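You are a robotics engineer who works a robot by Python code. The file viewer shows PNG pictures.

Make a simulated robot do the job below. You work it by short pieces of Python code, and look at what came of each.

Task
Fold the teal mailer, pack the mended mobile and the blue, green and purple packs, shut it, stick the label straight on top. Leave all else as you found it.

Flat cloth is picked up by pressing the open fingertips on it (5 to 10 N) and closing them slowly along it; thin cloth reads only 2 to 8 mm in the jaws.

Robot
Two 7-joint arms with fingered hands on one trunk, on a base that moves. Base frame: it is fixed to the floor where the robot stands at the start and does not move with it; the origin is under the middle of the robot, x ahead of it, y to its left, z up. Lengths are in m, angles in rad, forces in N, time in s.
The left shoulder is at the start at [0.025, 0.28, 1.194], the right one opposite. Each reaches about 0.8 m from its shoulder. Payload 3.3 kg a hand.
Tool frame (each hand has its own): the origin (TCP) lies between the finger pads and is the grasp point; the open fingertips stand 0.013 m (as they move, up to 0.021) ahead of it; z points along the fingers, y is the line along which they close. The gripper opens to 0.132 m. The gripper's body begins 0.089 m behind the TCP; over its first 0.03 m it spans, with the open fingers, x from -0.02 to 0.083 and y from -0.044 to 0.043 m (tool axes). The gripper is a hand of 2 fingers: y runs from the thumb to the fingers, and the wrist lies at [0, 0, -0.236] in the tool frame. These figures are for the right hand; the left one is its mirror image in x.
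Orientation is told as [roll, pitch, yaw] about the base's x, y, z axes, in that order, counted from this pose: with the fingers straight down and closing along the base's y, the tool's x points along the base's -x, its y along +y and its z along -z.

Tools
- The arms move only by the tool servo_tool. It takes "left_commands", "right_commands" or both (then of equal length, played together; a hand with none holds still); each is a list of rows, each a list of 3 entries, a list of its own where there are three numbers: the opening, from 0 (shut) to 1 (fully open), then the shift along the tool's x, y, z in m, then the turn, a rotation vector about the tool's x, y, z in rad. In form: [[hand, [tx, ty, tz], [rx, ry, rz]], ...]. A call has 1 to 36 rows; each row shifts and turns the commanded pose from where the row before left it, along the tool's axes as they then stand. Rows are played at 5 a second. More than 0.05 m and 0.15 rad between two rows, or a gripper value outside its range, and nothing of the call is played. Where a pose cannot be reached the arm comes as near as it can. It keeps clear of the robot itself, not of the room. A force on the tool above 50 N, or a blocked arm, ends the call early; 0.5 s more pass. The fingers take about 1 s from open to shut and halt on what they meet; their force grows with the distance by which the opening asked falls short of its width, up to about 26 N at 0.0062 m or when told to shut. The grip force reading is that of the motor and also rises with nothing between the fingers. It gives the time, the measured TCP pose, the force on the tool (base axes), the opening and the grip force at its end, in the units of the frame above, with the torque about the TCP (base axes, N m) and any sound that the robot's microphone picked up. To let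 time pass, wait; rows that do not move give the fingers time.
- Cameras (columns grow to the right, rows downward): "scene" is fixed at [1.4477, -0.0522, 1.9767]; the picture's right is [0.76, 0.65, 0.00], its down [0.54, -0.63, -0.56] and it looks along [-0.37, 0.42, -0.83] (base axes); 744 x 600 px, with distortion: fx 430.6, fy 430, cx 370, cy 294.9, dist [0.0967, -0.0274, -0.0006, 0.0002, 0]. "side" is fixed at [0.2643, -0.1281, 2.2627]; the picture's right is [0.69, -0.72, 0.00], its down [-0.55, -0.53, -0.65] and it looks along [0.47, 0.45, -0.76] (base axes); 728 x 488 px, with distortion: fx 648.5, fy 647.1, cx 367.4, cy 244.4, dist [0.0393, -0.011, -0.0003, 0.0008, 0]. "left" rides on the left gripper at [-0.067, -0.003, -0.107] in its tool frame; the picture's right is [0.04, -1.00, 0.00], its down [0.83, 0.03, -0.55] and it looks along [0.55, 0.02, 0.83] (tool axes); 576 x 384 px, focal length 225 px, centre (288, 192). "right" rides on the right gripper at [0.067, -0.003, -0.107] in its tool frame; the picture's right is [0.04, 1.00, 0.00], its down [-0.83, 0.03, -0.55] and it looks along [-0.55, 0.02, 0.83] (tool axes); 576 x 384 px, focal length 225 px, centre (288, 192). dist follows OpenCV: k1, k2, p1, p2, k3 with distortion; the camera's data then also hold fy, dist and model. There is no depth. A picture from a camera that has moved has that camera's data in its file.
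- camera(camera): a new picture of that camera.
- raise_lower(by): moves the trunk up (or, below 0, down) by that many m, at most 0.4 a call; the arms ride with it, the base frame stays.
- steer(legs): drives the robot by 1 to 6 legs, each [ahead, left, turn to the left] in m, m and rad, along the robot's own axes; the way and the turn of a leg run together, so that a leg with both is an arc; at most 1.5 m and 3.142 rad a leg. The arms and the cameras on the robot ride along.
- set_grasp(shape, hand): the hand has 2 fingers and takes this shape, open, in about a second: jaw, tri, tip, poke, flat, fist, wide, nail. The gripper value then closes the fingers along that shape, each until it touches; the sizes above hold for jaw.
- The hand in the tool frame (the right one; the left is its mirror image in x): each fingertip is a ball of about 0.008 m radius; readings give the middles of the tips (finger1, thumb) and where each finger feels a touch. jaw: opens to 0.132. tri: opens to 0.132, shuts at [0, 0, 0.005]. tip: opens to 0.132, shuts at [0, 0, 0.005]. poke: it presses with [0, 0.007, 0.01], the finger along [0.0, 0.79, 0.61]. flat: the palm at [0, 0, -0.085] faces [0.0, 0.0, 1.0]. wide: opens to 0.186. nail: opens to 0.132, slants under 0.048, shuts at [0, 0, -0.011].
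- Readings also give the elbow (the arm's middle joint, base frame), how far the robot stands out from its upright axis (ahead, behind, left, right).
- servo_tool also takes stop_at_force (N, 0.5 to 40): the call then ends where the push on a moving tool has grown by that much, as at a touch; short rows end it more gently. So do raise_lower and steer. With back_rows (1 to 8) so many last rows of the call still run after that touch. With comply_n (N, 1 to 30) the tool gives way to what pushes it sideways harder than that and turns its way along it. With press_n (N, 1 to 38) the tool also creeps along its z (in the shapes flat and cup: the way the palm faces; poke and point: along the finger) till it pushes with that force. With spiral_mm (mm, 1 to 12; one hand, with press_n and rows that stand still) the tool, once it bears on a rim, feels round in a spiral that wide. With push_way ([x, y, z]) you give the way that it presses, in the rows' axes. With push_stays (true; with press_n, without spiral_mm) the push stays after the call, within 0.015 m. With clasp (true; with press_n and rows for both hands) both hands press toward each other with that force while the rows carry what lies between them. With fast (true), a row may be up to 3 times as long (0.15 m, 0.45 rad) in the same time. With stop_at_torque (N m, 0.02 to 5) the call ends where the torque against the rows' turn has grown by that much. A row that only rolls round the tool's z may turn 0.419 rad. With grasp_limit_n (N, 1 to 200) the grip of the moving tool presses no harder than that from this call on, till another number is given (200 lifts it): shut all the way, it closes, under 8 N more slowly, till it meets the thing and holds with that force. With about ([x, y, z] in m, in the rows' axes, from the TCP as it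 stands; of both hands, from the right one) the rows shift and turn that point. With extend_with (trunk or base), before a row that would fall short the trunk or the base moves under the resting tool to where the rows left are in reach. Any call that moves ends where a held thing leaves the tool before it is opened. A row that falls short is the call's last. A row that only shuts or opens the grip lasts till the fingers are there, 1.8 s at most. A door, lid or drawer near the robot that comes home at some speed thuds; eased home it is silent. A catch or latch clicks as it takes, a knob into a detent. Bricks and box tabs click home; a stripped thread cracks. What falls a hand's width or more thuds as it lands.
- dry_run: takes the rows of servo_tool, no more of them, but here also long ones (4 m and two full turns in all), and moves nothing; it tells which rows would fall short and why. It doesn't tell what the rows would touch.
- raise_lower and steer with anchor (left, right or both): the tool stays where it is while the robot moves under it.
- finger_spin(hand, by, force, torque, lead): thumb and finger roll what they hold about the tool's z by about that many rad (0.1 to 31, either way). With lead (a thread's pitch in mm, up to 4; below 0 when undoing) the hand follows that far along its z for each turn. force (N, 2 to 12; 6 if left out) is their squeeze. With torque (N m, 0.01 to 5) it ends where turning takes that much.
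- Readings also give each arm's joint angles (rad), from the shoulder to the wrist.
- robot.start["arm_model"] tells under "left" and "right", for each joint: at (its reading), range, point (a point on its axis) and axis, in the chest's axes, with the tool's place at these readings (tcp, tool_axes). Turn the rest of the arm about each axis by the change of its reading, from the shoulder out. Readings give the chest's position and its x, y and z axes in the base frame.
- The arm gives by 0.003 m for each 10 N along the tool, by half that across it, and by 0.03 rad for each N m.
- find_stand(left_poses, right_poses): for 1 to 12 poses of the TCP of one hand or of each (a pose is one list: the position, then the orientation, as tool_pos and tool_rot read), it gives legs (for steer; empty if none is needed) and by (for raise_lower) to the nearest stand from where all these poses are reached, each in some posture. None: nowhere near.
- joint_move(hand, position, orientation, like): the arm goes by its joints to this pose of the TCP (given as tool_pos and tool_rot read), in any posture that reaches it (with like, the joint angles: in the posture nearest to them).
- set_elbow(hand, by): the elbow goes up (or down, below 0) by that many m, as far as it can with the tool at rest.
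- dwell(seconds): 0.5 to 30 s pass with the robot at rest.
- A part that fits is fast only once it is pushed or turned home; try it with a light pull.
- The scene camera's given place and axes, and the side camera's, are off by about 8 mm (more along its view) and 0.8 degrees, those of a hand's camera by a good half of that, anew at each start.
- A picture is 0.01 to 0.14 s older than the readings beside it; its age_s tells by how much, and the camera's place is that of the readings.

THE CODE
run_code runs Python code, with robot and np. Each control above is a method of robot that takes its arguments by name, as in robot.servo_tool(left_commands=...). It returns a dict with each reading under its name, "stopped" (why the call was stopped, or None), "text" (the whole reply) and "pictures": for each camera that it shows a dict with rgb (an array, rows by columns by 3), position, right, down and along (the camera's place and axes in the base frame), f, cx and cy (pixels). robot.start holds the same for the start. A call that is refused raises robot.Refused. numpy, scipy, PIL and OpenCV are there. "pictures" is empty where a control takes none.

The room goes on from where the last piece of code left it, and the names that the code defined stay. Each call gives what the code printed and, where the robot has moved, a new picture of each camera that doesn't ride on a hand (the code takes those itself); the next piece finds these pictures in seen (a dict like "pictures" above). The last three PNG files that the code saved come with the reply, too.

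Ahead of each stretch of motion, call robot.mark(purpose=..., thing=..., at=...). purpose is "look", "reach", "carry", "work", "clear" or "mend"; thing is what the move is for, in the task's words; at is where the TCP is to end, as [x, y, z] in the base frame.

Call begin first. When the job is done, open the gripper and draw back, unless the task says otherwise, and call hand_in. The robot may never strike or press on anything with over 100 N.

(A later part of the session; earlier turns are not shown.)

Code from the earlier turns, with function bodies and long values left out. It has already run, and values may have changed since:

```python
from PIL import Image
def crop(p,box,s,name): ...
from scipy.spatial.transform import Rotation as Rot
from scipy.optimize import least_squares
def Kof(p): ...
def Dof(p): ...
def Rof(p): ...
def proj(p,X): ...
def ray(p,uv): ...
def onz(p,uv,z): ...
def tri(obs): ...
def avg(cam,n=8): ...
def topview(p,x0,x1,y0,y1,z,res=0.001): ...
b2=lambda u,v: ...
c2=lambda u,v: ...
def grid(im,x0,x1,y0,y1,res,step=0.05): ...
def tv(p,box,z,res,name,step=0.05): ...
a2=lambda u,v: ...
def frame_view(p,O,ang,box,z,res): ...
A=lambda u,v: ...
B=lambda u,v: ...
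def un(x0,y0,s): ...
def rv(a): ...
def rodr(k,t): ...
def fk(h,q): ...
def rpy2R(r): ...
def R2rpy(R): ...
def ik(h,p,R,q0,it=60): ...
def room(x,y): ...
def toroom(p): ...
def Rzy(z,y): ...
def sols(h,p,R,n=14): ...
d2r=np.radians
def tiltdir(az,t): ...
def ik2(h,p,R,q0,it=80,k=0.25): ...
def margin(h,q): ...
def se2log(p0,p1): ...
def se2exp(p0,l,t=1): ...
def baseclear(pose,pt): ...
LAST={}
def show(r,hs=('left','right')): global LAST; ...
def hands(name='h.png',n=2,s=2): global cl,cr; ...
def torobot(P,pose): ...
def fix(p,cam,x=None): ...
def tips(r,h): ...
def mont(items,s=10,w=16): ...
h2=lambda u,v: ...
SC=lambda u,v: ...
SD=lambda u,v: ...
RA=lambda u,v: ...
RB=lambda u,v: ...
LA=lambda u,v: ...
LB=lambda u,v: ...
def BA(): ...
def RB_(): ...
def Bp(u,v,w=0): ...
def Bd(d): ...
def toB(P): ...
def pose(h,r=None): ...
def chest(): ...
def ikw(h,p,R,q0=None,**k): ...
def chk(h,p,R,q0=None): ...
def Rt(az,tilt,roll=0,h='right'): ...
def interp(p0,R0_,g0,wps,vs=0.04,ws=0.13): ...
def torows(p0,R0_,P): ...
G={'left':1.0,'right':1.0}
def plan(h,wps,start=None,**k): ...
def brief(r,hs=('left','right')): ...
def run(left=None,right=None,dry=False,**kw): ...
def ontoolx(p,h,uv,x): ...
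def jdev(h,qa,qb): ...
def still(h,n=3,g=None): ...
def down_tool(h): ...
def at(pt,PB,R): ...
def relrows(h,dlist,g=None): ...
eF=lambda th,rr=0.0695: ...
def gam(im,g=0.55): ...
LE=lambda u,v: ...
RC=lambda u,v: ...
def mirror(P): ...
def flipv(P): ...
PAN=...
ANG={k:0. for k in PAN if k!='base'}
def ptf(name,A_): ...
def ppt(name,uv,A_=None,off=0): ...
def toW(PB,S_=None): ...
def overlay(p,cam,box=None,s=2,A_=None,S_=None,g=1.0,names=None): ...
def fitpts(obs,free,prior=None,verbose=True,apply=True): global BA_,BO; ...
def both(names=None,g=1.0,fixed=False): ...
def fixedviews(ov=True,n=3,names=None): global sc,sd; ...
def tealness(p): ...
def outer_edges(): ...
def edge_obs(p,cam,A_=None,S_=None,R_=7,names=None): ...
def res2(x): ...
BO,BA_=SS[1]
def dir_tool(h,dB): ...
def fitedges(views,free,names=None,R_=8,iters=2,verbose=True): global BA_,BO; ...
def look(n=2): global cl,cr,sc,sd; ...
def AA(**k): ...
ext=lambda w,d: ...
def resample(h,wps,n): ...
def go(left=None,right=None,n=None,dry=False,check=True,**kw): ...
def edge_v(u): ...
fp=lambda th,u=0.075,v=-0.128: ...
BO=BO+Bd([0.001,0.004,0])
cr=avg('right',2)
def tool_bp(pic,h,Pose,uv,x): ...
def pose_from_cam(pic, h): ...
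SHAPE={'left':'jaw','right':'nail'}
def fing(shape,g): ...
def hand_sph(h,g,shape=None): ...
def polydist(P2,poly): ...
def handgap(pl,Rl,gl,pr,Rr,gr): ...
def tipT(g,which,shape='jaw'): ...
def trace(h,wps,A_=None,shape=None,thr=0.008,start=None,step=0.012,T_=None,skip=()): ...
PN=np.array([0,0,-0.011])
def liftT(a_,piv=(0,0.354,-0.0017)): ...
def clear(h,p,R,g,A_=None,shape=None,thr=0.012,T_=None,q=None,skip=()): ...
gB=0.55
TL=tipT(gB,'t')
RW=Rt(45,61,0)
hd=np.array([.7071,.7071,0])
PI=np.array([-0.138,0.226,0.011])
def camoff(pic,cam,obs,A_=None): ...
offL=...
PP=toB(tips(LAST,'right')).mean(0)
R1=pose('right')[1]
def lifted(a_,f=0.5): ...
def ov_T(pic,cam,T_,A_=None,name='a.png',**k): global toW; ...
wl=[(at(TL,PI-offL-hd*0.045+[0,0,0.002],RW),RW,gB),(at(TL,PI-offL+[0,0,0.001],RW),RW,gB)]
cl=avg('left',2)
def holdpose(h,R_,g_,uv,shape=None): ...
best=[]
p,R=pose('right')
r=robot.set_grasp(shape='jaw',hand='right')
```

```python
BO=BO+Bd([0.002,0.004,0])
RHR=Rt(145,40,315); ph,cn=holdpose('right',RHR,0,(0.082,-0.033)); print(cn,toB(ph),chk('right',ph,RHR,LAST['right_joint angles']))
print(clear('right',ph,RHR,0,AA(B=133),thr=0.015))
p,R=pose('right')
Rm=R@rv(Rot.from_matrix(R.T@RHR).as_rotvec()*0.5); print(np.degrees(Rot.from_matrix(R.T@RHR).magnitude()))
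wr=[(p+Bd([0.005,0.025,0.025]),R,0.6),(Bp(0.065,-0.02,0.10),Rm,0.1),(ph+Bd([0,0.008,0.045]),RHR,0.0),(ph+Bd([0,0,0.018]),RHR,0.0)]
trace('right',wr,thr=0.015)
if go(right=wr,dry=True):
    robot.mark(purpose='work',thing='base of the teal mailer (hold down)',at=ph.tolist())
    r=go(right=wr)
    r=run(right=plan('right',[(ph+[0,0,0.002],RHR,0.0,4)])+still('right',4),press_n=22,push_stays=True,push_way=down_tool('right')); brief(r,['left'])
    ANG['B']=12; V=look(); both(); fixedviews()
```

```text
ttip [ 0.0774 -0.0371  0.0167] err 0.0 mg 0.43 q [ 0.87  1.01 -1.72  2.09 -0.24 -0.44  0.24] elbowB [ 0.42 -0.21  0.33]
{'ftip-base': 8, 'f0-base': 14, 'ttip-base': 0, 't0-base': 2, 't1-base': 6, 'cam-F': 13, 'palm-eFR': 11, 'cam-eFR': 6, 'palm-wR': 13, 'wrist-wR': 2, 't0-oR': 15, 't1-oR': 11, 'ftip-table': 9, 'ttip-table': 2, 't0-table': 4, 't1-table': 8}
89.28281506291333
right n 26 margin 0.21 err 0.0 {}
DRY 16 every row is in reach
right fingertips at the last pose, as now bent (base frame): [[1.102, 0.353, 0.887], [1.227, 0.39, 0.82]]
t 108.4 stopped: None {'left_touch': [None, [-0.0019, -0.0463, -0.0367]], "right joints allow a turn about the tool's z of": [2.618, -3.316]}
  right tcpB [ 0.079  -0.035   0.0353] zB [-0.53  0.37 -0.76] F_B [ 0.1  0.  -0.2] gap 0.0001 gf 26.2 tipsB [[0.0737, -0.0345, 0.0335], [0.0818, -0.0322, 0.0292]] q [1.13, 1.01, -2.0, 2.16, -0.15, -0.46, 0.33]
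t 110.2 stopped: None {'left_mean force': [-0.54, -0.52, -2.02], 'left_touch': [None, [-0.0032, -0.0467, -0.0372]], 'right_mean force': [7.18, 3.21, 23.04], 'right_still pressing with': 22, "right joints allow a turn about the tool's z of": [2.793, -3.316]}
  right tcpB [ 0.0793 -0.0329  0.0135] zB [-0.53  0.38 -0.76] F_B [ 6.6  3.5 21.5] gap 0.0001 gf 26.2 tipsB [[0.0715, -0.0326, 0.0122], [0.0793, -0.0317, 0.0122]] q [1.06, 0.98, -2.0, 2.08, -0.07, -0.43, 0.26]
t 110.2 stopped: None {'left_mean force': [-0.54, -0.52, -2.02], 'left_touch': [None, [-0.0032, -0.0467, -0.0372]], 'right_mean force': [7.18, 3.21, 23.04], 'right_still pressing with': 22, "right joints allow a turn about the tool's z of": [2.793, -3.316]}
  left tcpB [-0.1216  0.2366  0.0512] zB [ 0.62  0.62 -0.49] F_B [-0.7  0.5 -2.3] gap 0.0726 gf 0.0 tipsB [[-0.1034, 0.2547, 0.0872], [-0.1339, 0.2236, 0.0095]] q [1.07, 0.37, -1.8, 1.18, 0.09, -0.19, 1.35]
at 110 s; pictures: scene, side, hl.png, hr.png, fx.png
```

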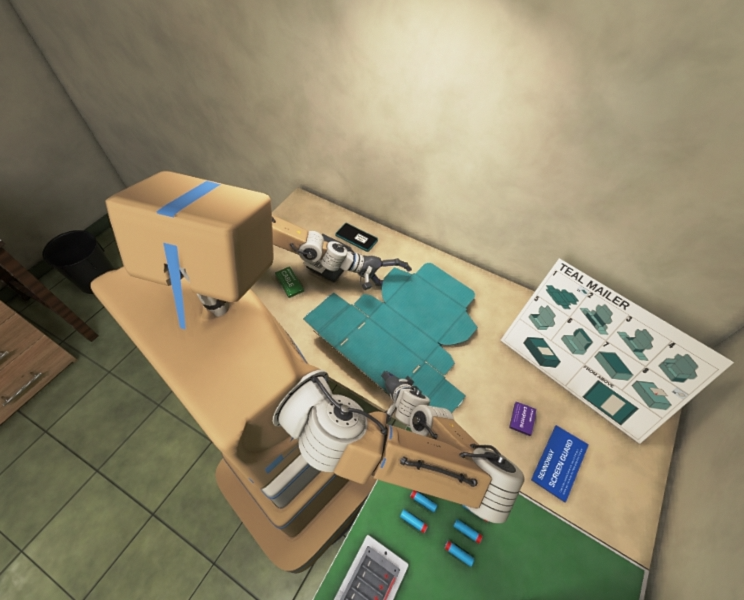

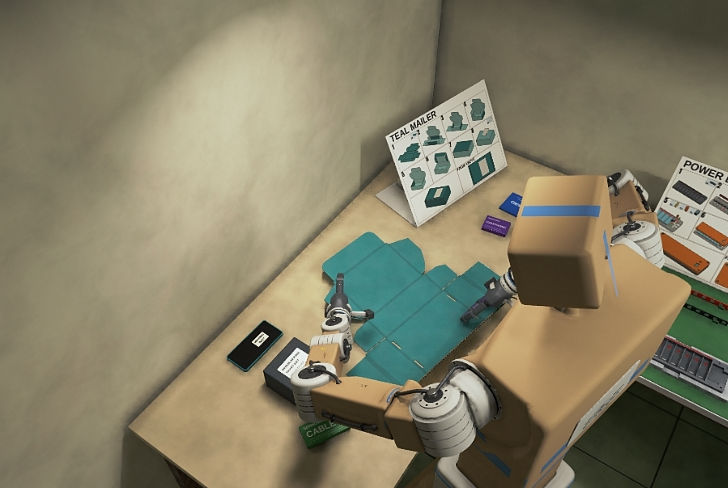

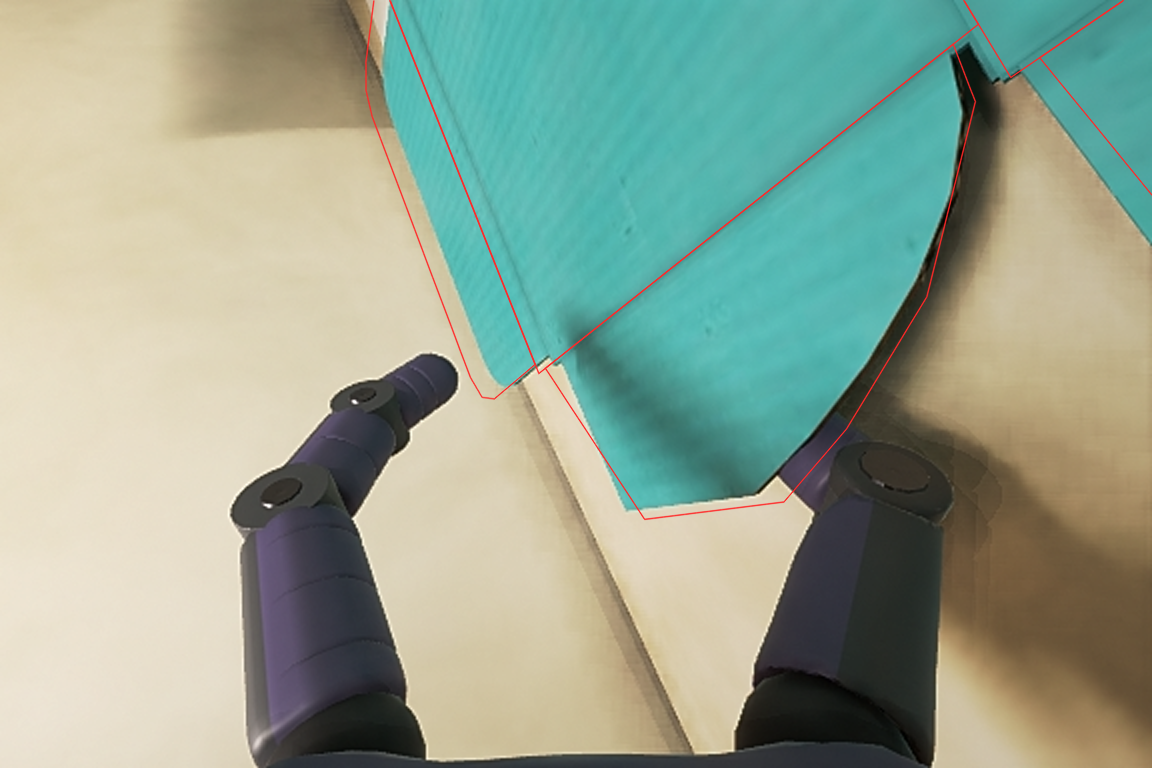

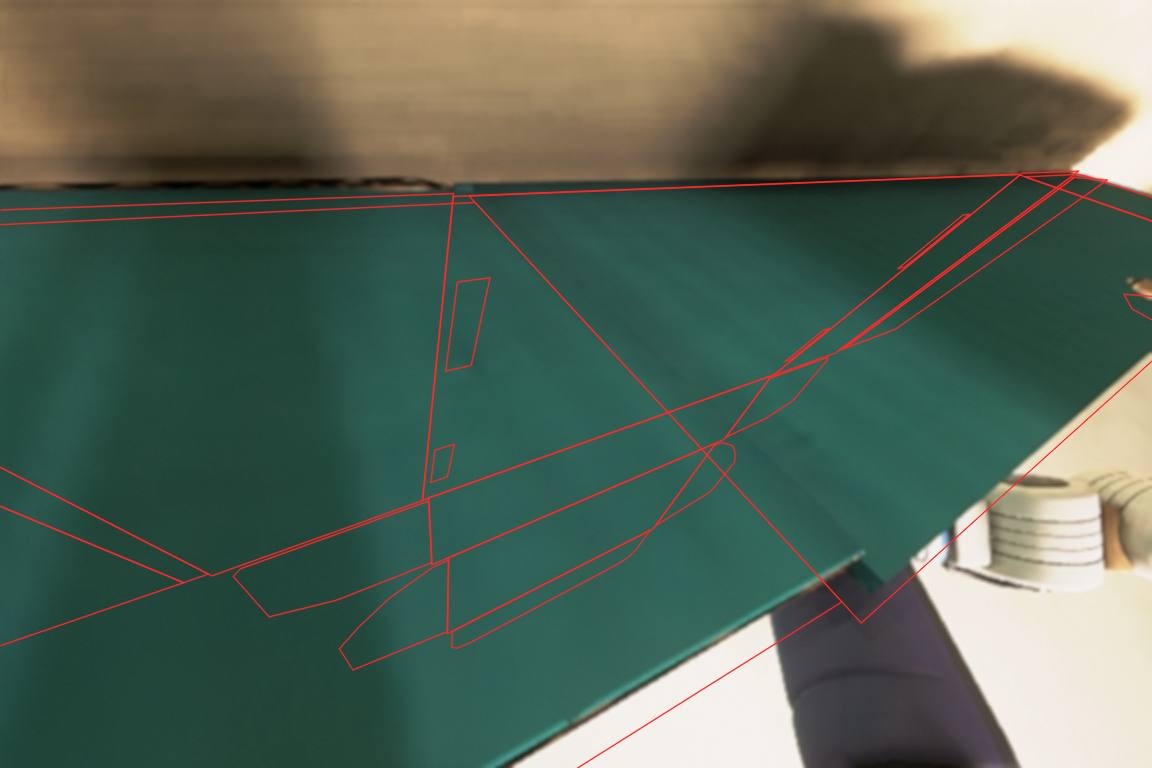

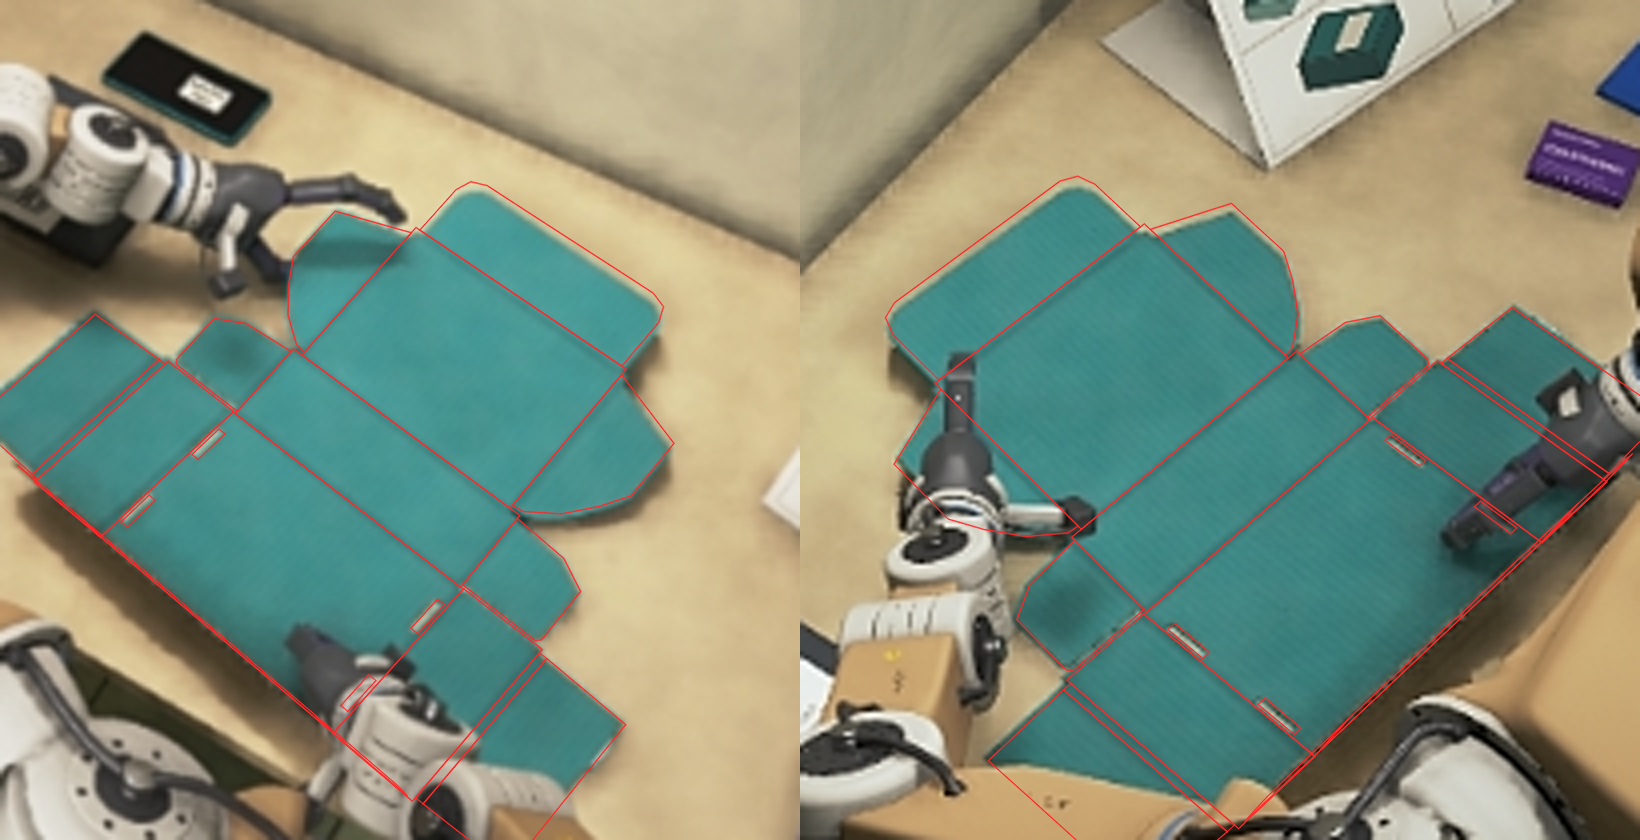

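```python
def seat(h,R_,g_,which,panel,uv,A_,parts=None):
    """place the hand so that finger 'which' just touches the panel's outer side, its tip behind flat point uv"""
    T_=tipT(g_,which,SHAPE[h]); nm,C,rad=hand_sph(h,g_); idx=[i for i,n in enumerate(nm) if n[0]==which]
    Rp,tp=ptf(panel,A_)
    for off in np.arange(-0.05,-0.005,0.0005):
        p=at(T_,ppt(panel,uv,A_,off)[0],R_); L=(toB(p+C[idx]@R_.T)-tp)@Rp
        if (np.hypot(polydist(L[:,:2],PAN[panel][2]),L[:,2]+0.00085)-0.00085-rad[idx]).min()<0: break
    return p
sched=np.array([(9,45,61,0),(25,40,61,8),(45,32,60,25),(65,22,58,42),(90,10,55,62),(115,5,52,82),(137,5,50,95)],float)
def lidpose(th):
    az,tl,ro=[np.interp(th,sched[:,0],sched[:,i]) for i in(1,2,3)]; R_=Rt(az,tl,ro)
    return (seat('left',R_,gB,'t','wL',(-0.135,0.224),AA(B=th)),R_,gB)
print(toB(lidpose(9)[0]),toB(pose('left')[0]))
q=np.array(LAST['left_joint angles'])
for th in(25,45,65,90,115,135):
    p,R_,_=lidpose(th); q,e=ikw('left',p,R_,q); print(th,toB(p).round(3),round(margin('left',q),2),clear('left',p,R_,gB,AA(B=th),q=q,thr=0.02),handgap(p,R_,gB,*pose('right'),0))
wl=[lidpose(t) for t in range(15,91,5)]
go(left=wl+[lidpose(t) for t in range(95,136,5)],dry=True)
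robot.mark(purpose='work',thing='back wall and lid of the teal mailer',at=wl[-1][0].tolist())
r=go(left=wl,n=15); ANG['B']=88; print(r['right_force']); V=look(); both(); fixedviews()
```

```text
[-0.1227  0.2393  0.0345] [-0.1216  0.2366  0.0512]
25 [-0.118  0.233  0.068] 0.8 {'ftip-lid': 13, 'f0-lid': 18, 'ftip-tuck': 18, 'ftip-wL': 15, 'f0-wL': 19, 't1-wL': 3, 't2-wL': 0, 'ttip-table': 19} ('cam', 'f1', 256)
45 [-0.111  0.198  0.118] 0.91 {'ftip-lid': 12, 'f0-lid': 17, 't0-wL': 17, 't1-wL': 0, 't2-wL': 0} ('cam', 'f2', 264)
65 [-0.111  0.139  0.155] 0.83 {'ttip-wL': 16, 't0-wL': 10, 't1-wL': 0, 't2-wL': 3} ('ftip', 'f2', 241)
90 [-0.12   0.049  0.17 ] 0.55 {'ttip-wL': 2, 't0-wL': 1, 't1-wL': 0, 't2-wL': 5} ('ftip', 'f2', 199)
115 [-0.131 -0.024  0.148] 0.36 {'ttip-wL': 0, 't0-wL': 2, 't1-wL': 5, 't2-wL': 16} ('ftip', 'f2', 188)
135 [-0.137 -0.07   0.114] 0.27 {'ttip-wL': 0, 't0-wL': 3, 't1-wL': 9} ('ftip', 'f2', 193)
DRY 18 every row is in reach
left fingertips at the last pose, as now bent (base frame): [[0.956, 0.296, 0.931], [0.953, 0.385, 0.936]]
t 113.6 stopped: None {'left_touch': [None, [-0.0014, -0.0374, 0.0071]], 'right_still pressing with': 22, "left joints allow a turn about the tool's z of": [3.316, -2.793]}
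  left tcpB [-0.1207  0.0493  0.172 ] zB [ 0.81  0.14 -0.58] F_B [ 0.1  0.8 -0.4] gap 0.0713 gf 0.1 tipsB [[-0.0984, 0.0137, 0.1859], [-0.1353, 0.0867, 0.1519]] q [1.62, 0.67, -2.14, 1.99, -0.1, -0.04, 0.29]
[5.1, 1.5, 23.0]
at 114 s; pictures: scene, side, hl.png, hr.png, fx.png
```

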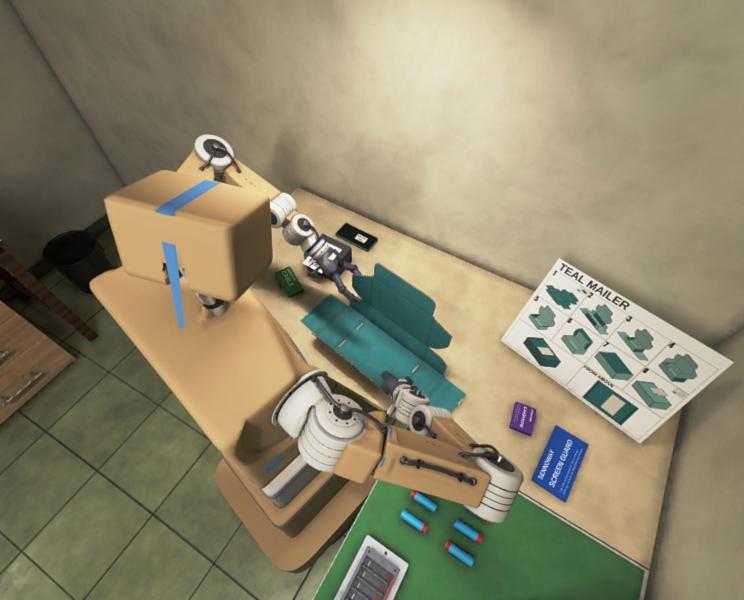

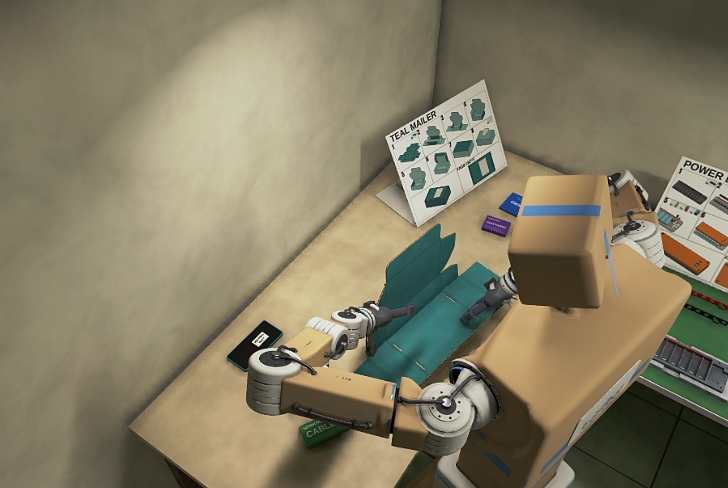

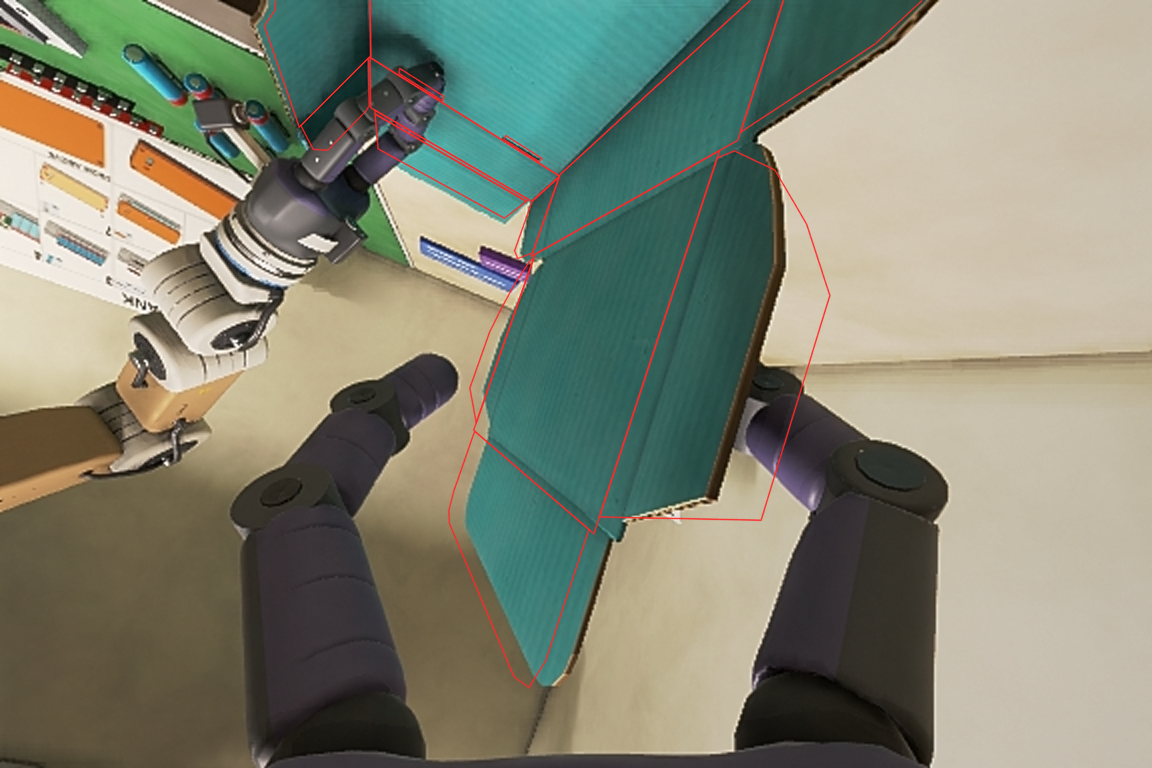

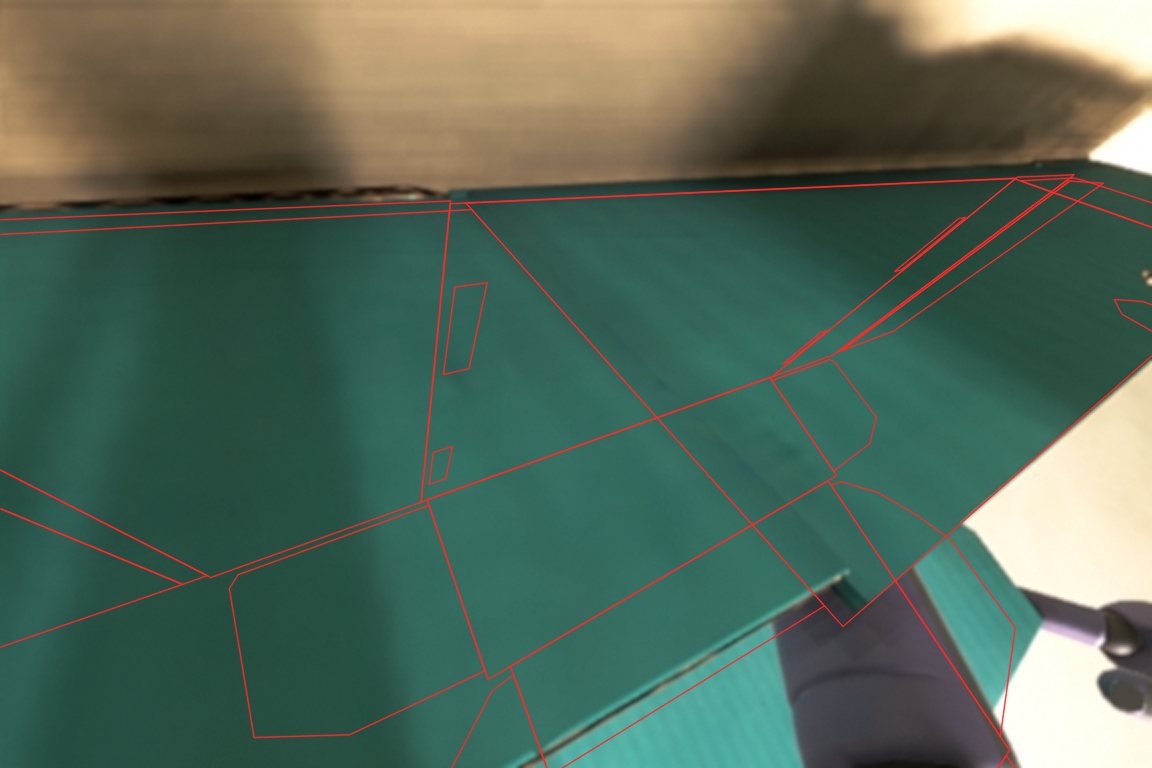

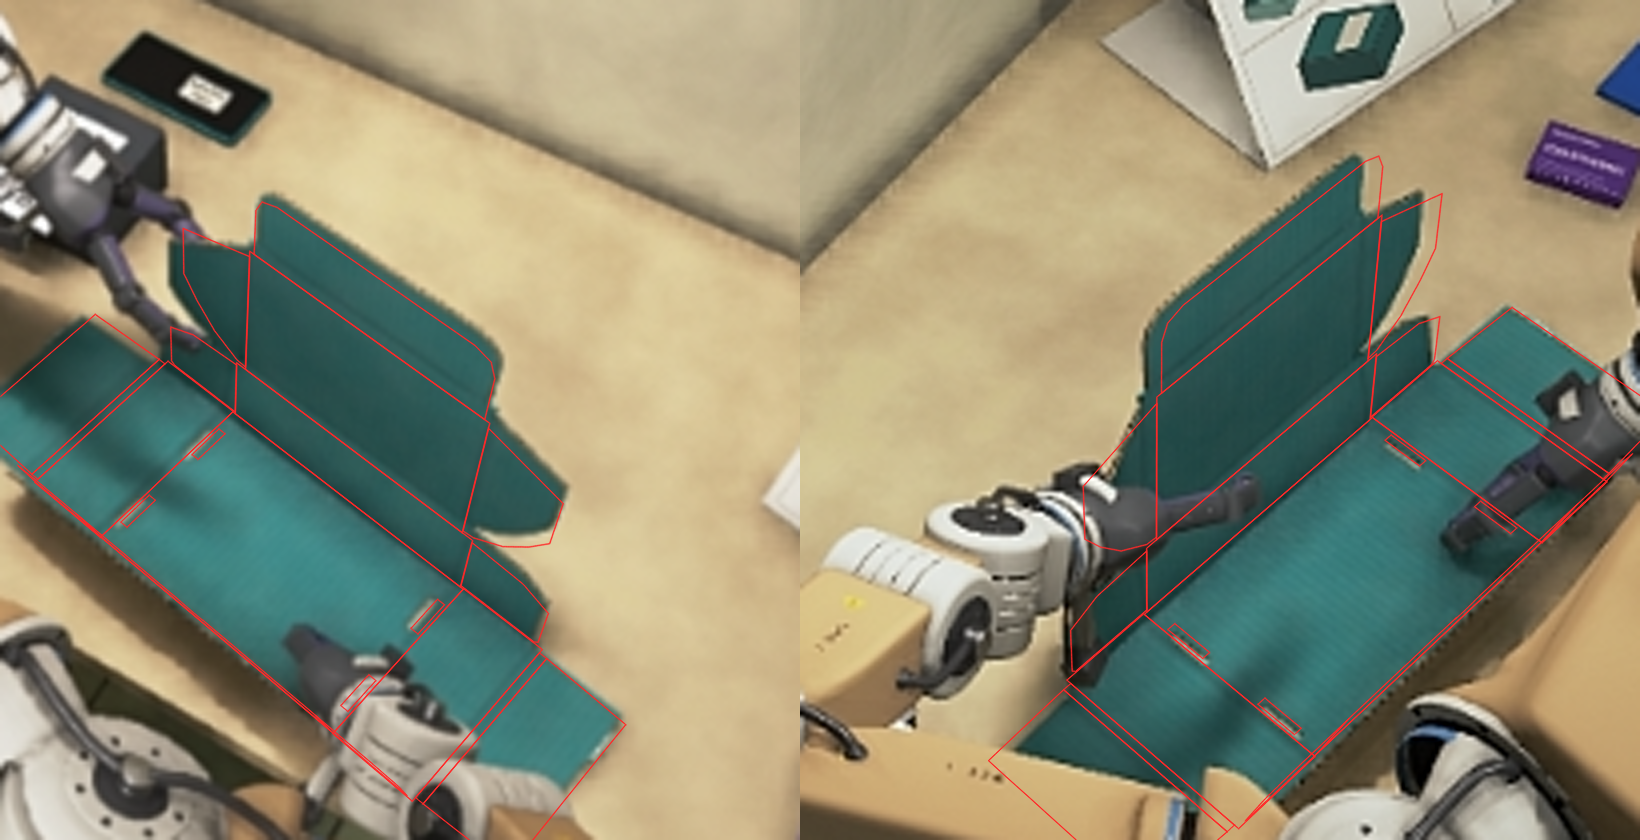

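```python
import inspect
V=look()
fixedviews(True)
both()
print(ANG, BO, np.degrees(BA_), G, SHAPE)
```

```text
{'F': np.float64(73.47767291234567), 'B': 88, 'lid': 0.0, 'tuck': 0.0, 'eFR': 0.0, 'eBR': 0.0, 'wR': 0.0, 'oR': 0.0, 'sR': 0.0, 'iR': 0.0, 'eFL': 0.0, 'eBL': 0.0, 'wL': 0.0, 'oL': 0.0, 'sL': 0.0, 'iL': 0.0} [1.0898 0.4061 0.821 ] -1.122931246157492 {'left': 0.55, 'right': 0.0} {'left': 'jaw', 'right': 'jaw'}
at 114 s; pictures: fx.png, hl.png, hr.png
```

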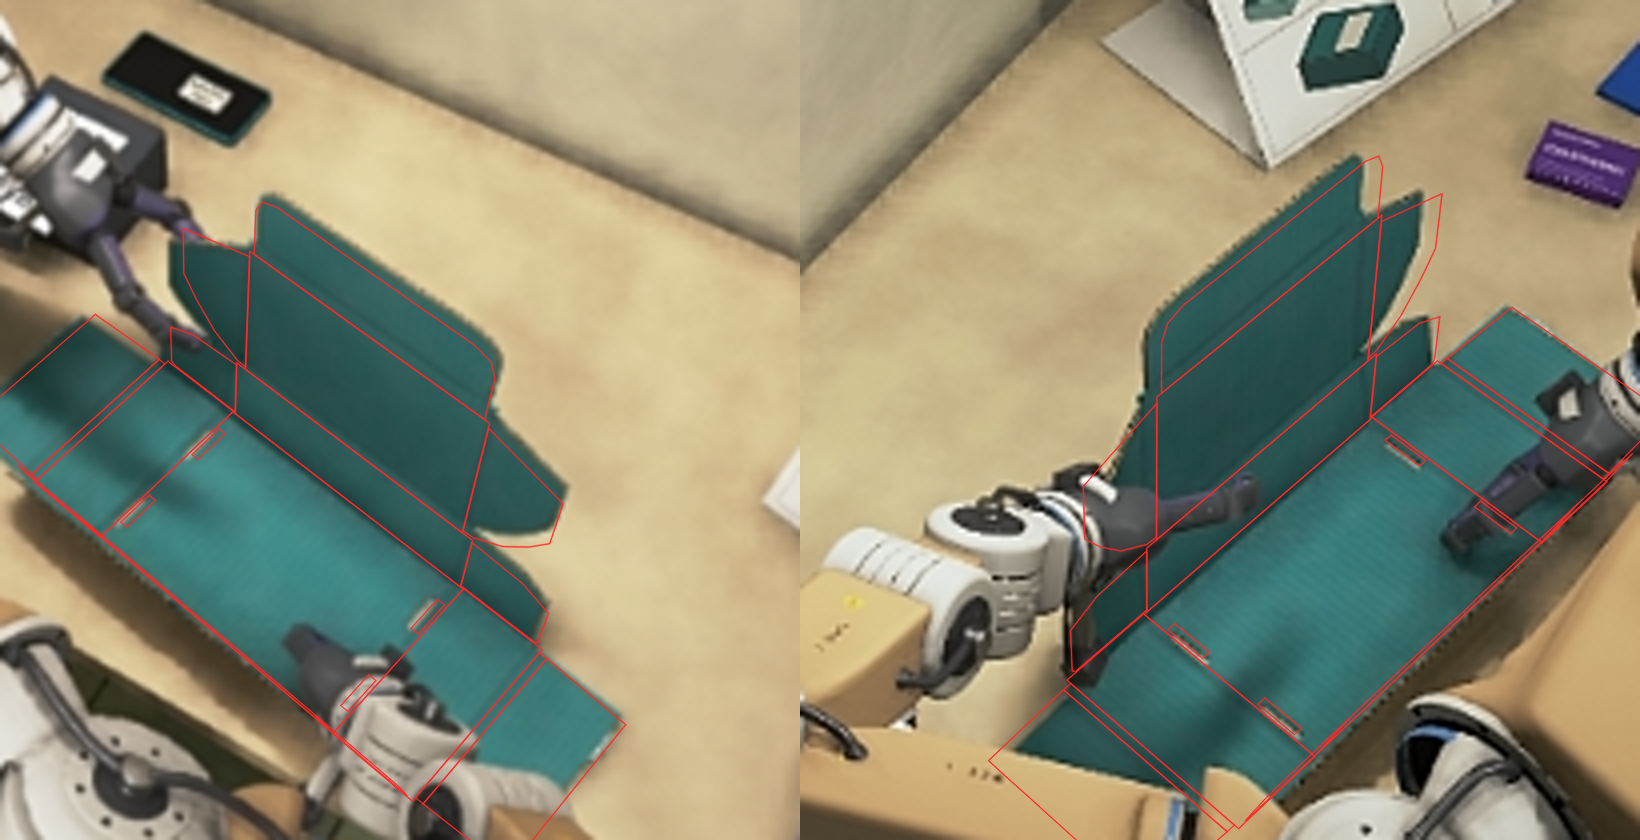

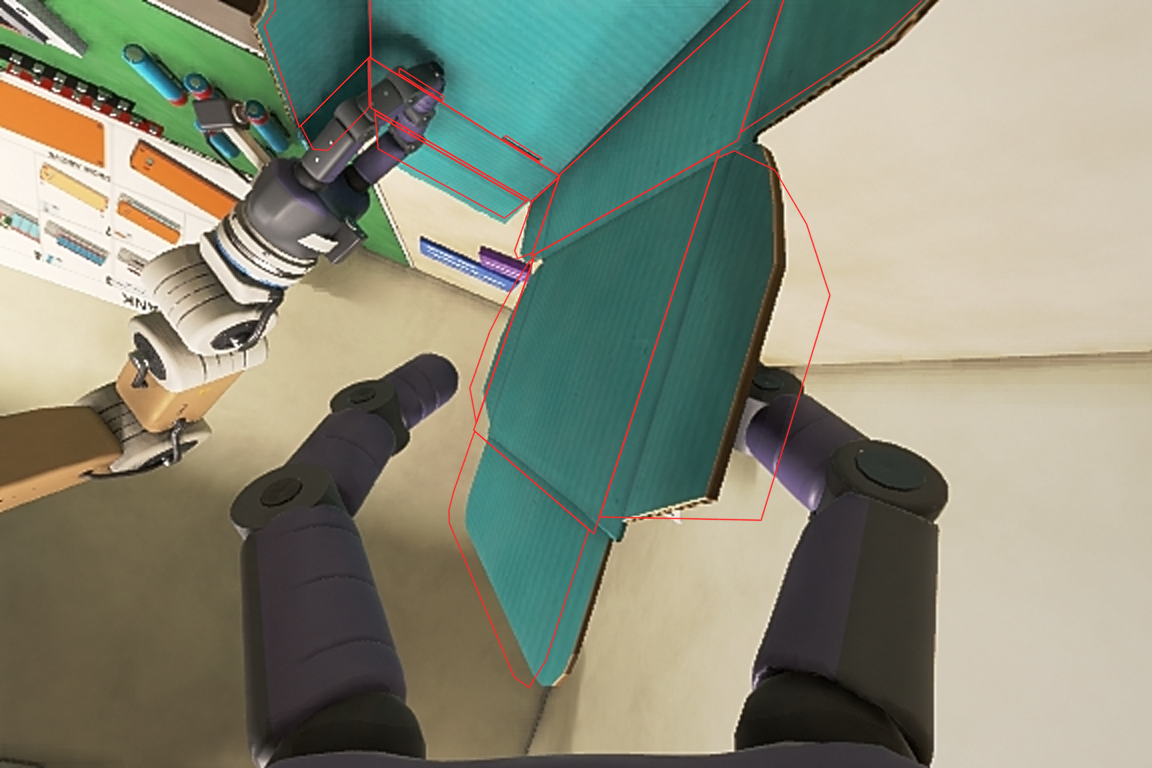

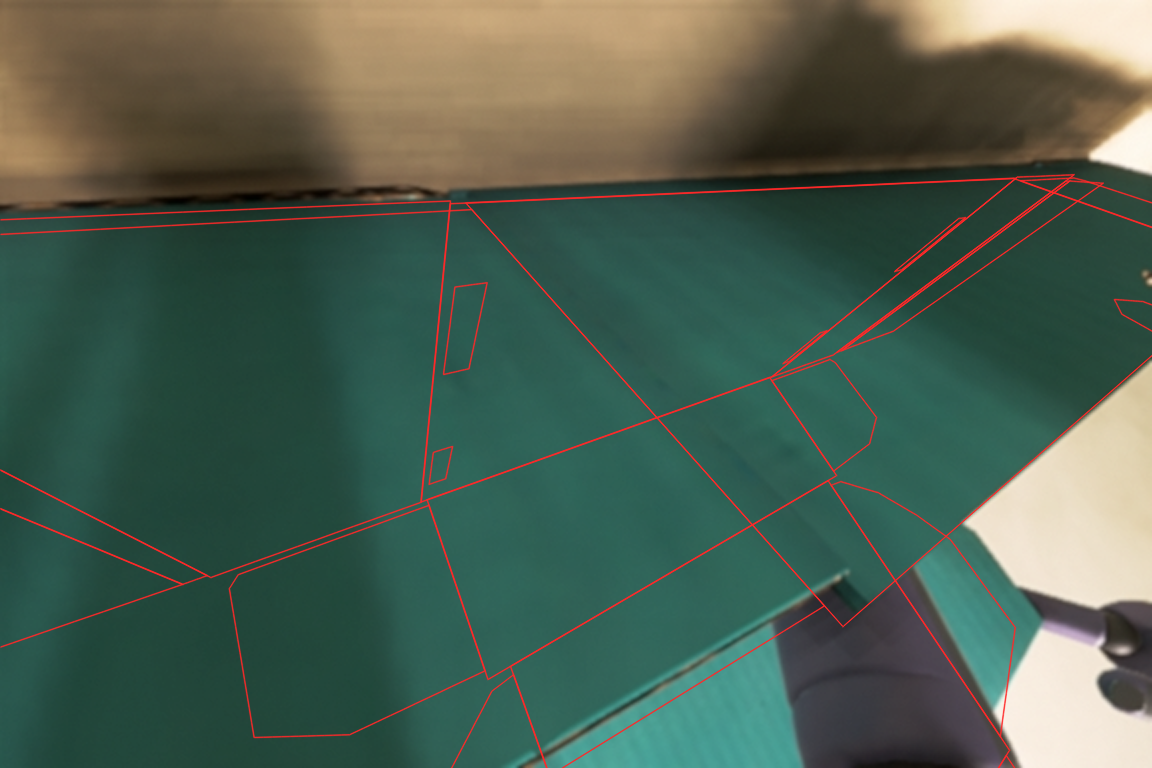

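```python
for k,v in PAN.items(): print(k,v[0],np.round(np.array(v[1],dtype=object).tolist(),4) if not isinstance(v[1],tuple) else v[1],np.round(v[2],4).tolist())
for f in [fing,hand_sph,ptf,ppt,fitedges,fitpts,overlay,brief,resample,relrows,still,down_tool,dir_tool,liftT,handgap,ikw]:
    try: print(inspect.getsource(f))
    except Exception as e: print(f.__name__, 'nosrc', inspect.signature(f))
print(sched)
print({k:v for k,v in LAST.items() if k not in('pictures','text')})
```

```text
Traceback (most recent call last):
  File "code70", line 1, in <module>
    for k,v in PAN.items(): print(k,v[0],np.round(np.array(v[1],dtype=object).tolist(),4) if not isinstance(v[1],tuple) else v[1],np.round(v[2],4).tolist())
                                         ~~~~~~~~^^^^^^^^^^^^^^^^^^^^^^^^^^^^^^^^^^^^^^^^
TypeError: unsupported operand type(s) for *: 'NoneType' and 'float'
at 114 s; pictures: none, as the robot has not moved
```

```python
for k,v in PAN.items(): print(k,v[0],v[1],np.round(np.array(v[2])*1000,1).tolist())
for g_ in (0,0.1,0.2,0.3,0.55,0.8,1): print(g_,np.round(fing('jaw',g_),4).tolist())
```

```text
base None None [[-114.5, -74.0], [114.5, -74.0], [114.5, 74.0], [-114.5, 74.0]]
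F base ((0, -0.074), (0, -1)) [[-112.0, -74.0], [112.0, -74.0], [112.0, -143.5], [11.0, -143.5], [8.0, -136.0], [0.0, -133.0], [-8.0, -136.0], [-11.0, -143.5], [-112.0, -143.5]]
B base ((0, 0.074), (0, 1)) [[-112.0, 74.0], [112.0, 74.0], [112.0, 145.0], [-112.0, 145.0]]
lid B ((0, 0.145), (0, 1)) [[-103.0, 145.0], [103.0, 145.0], [103.0, 289.0], [-103.0, 289.0]]
tuck lid ((0, 0.289), (0, 1)) [[-99.0, 289.0], [99.0, 289.0], [99.0, 336.0], [94.0, 349.0], [81.0, 354.0], [-81.0, 354.0], [-94.0, 349.0], [-99.0, 336.0]]
eFR F ((0.112, 0), (1, 0)) [[112.0, -76.5], [178.0, -76.5], [181.0, -80.0], [181.0, -126.0], [157.0, -138.5], [112.0, -142.0]]
eBR B ((0.112, 0), (1, 0)) [[112.0, 76.5], [178.0, 76.5], [181.0, 80.0], [181.0, 126.0], [157.0, 138.5], [112.0, 142.0]]
wR lid ((0.103, 0), (1, 0)) [[103.0, 148.0], [112.0, 149.0], [135.0, 165.0], [153.0, 187.0], [166.0, 208.0], [166.0, 261.0], [103.0, 283.0]]
oR base ((0.1145, 0), (1, 0)) [[114.5, -74.5], [185.5, -74.5], [185.5, 74.5], [114.5, 74.5]]
sR oR ((0.1855, 0), (1, 0)) [[185.5, -71.0], [192.0, -71.0], [192.0, 71.0], [185.5, 71.0]]
iR sR ((0.192, 0), (1, 0)) [[192.0, -71.0], [261.5, -68.0], [261.5, 68.0], [192.0, 71.0]]
eFL F ((-0.112, 0), (-1, 0)) [[-112.0, -76.5], [-178.0, -76.5], [-181.0, -80.0], [-181.0, -126.0], [-157.0, -138.5], [-112.0, -142.0]]
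eBL B ((-0.112, 0), (-1, 0)) [[-112.0, 76.5], [-178.0, 76.5], [-181.0, 80.0], [-181.0, 126.0], [-157.0, 138.5], [-112.0, 142.0]]
wL lid ((-0.103, 0), (-1, 0)) [[-103.0, 148.0], [-112.0, 149.0], [-135.0, 165.0], [-153.0, 187.0], [-166.0, 208.0], [-166.0, 261.0], [-103.0, 283.0]]
oL base ((-0.1145, 0), (-1, 0)) [[-114.5, -74.5], [-185.5, -74.5], [-185.5, 74.5], [-114.5, 74.5]]
sL oL ((-0.1855, 0), (-1, 0)) [[-185.5, -71.0], [-192.0, -71.0], [-192.0, 71.0], [-185.5, 71.0]]
iL sL ((-0.192, 0), (-1, 0)) [[-192.0, -71.0], [-261.5, -68.0], [-261.5, 68.0], [-192.0, 71.0]]
0 [[0.0085, 0.005], [0.021, -0.012], [0.037, -0.039], [0.033, -0.092]]
0.1 [[0.0151, 0.005], [0.0257, -0.0129], [0.0404, -0.0411], [0.033, -0.092]]
0.2 [[0.0217, 0.005], [0.0304, -0.0136], [0.0436, -0.0428], [0.033, -0.092]]
0.3 [[0.0283, 0.005], [0.0351, -0.0143], [0.0464, -0.0443], [0.033, -0.092]]
0.55 [[0.0448, 0.005], [0.0468, -0.0156], [0.0523, -0.0469], [0.033, -0.092]]
0.8 [[0.0613, 0.005], [0.0586, -0.0163], [0.0562, -0.0476], [0.033, -0.092]]
1 [[0.0745, 0.005], [0.068, -0.0165], [0.058, -0.047], [0.033, -0.092]]
at 114 s; pictures: none, as the robot has not moved
```

```python
robot.mark(purpose='work',thing='teal mailer: back wall',at=lidpose(135)[0].tolist())
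r=go(left=[lidpose(t) for t in range(95,136,5)])
print(r['right_force'])
V=look(); ANG['B']=130; fixedviews(True); both()
```

```text
t 115.9 stopped: None {'left_touch': [None, [-0.002, -0.0387, 0.0096]], 'right_still pressing with': 22, "left joints allow a turn about the tool's z of": [2.443, -3.491]}
  left tcpB [-0.1371 -0.0709  0.1134] zB [ 0.77  0.07 -0.64] F_B [1.  0.  0.7] gap 0.0716 gf 0.0 tipsB [[-0.1313, -0.1144, 0.1078], [-0.1358, -0.0271, 0.1127]] q [1.42, 0.75, -2.18, 2.26, -0.1, -0.32, -0.5]
[4.6, 1.8, 21.9]
at 116 s; pictures: scene, side, fx.png, hl.png, hr.png
```

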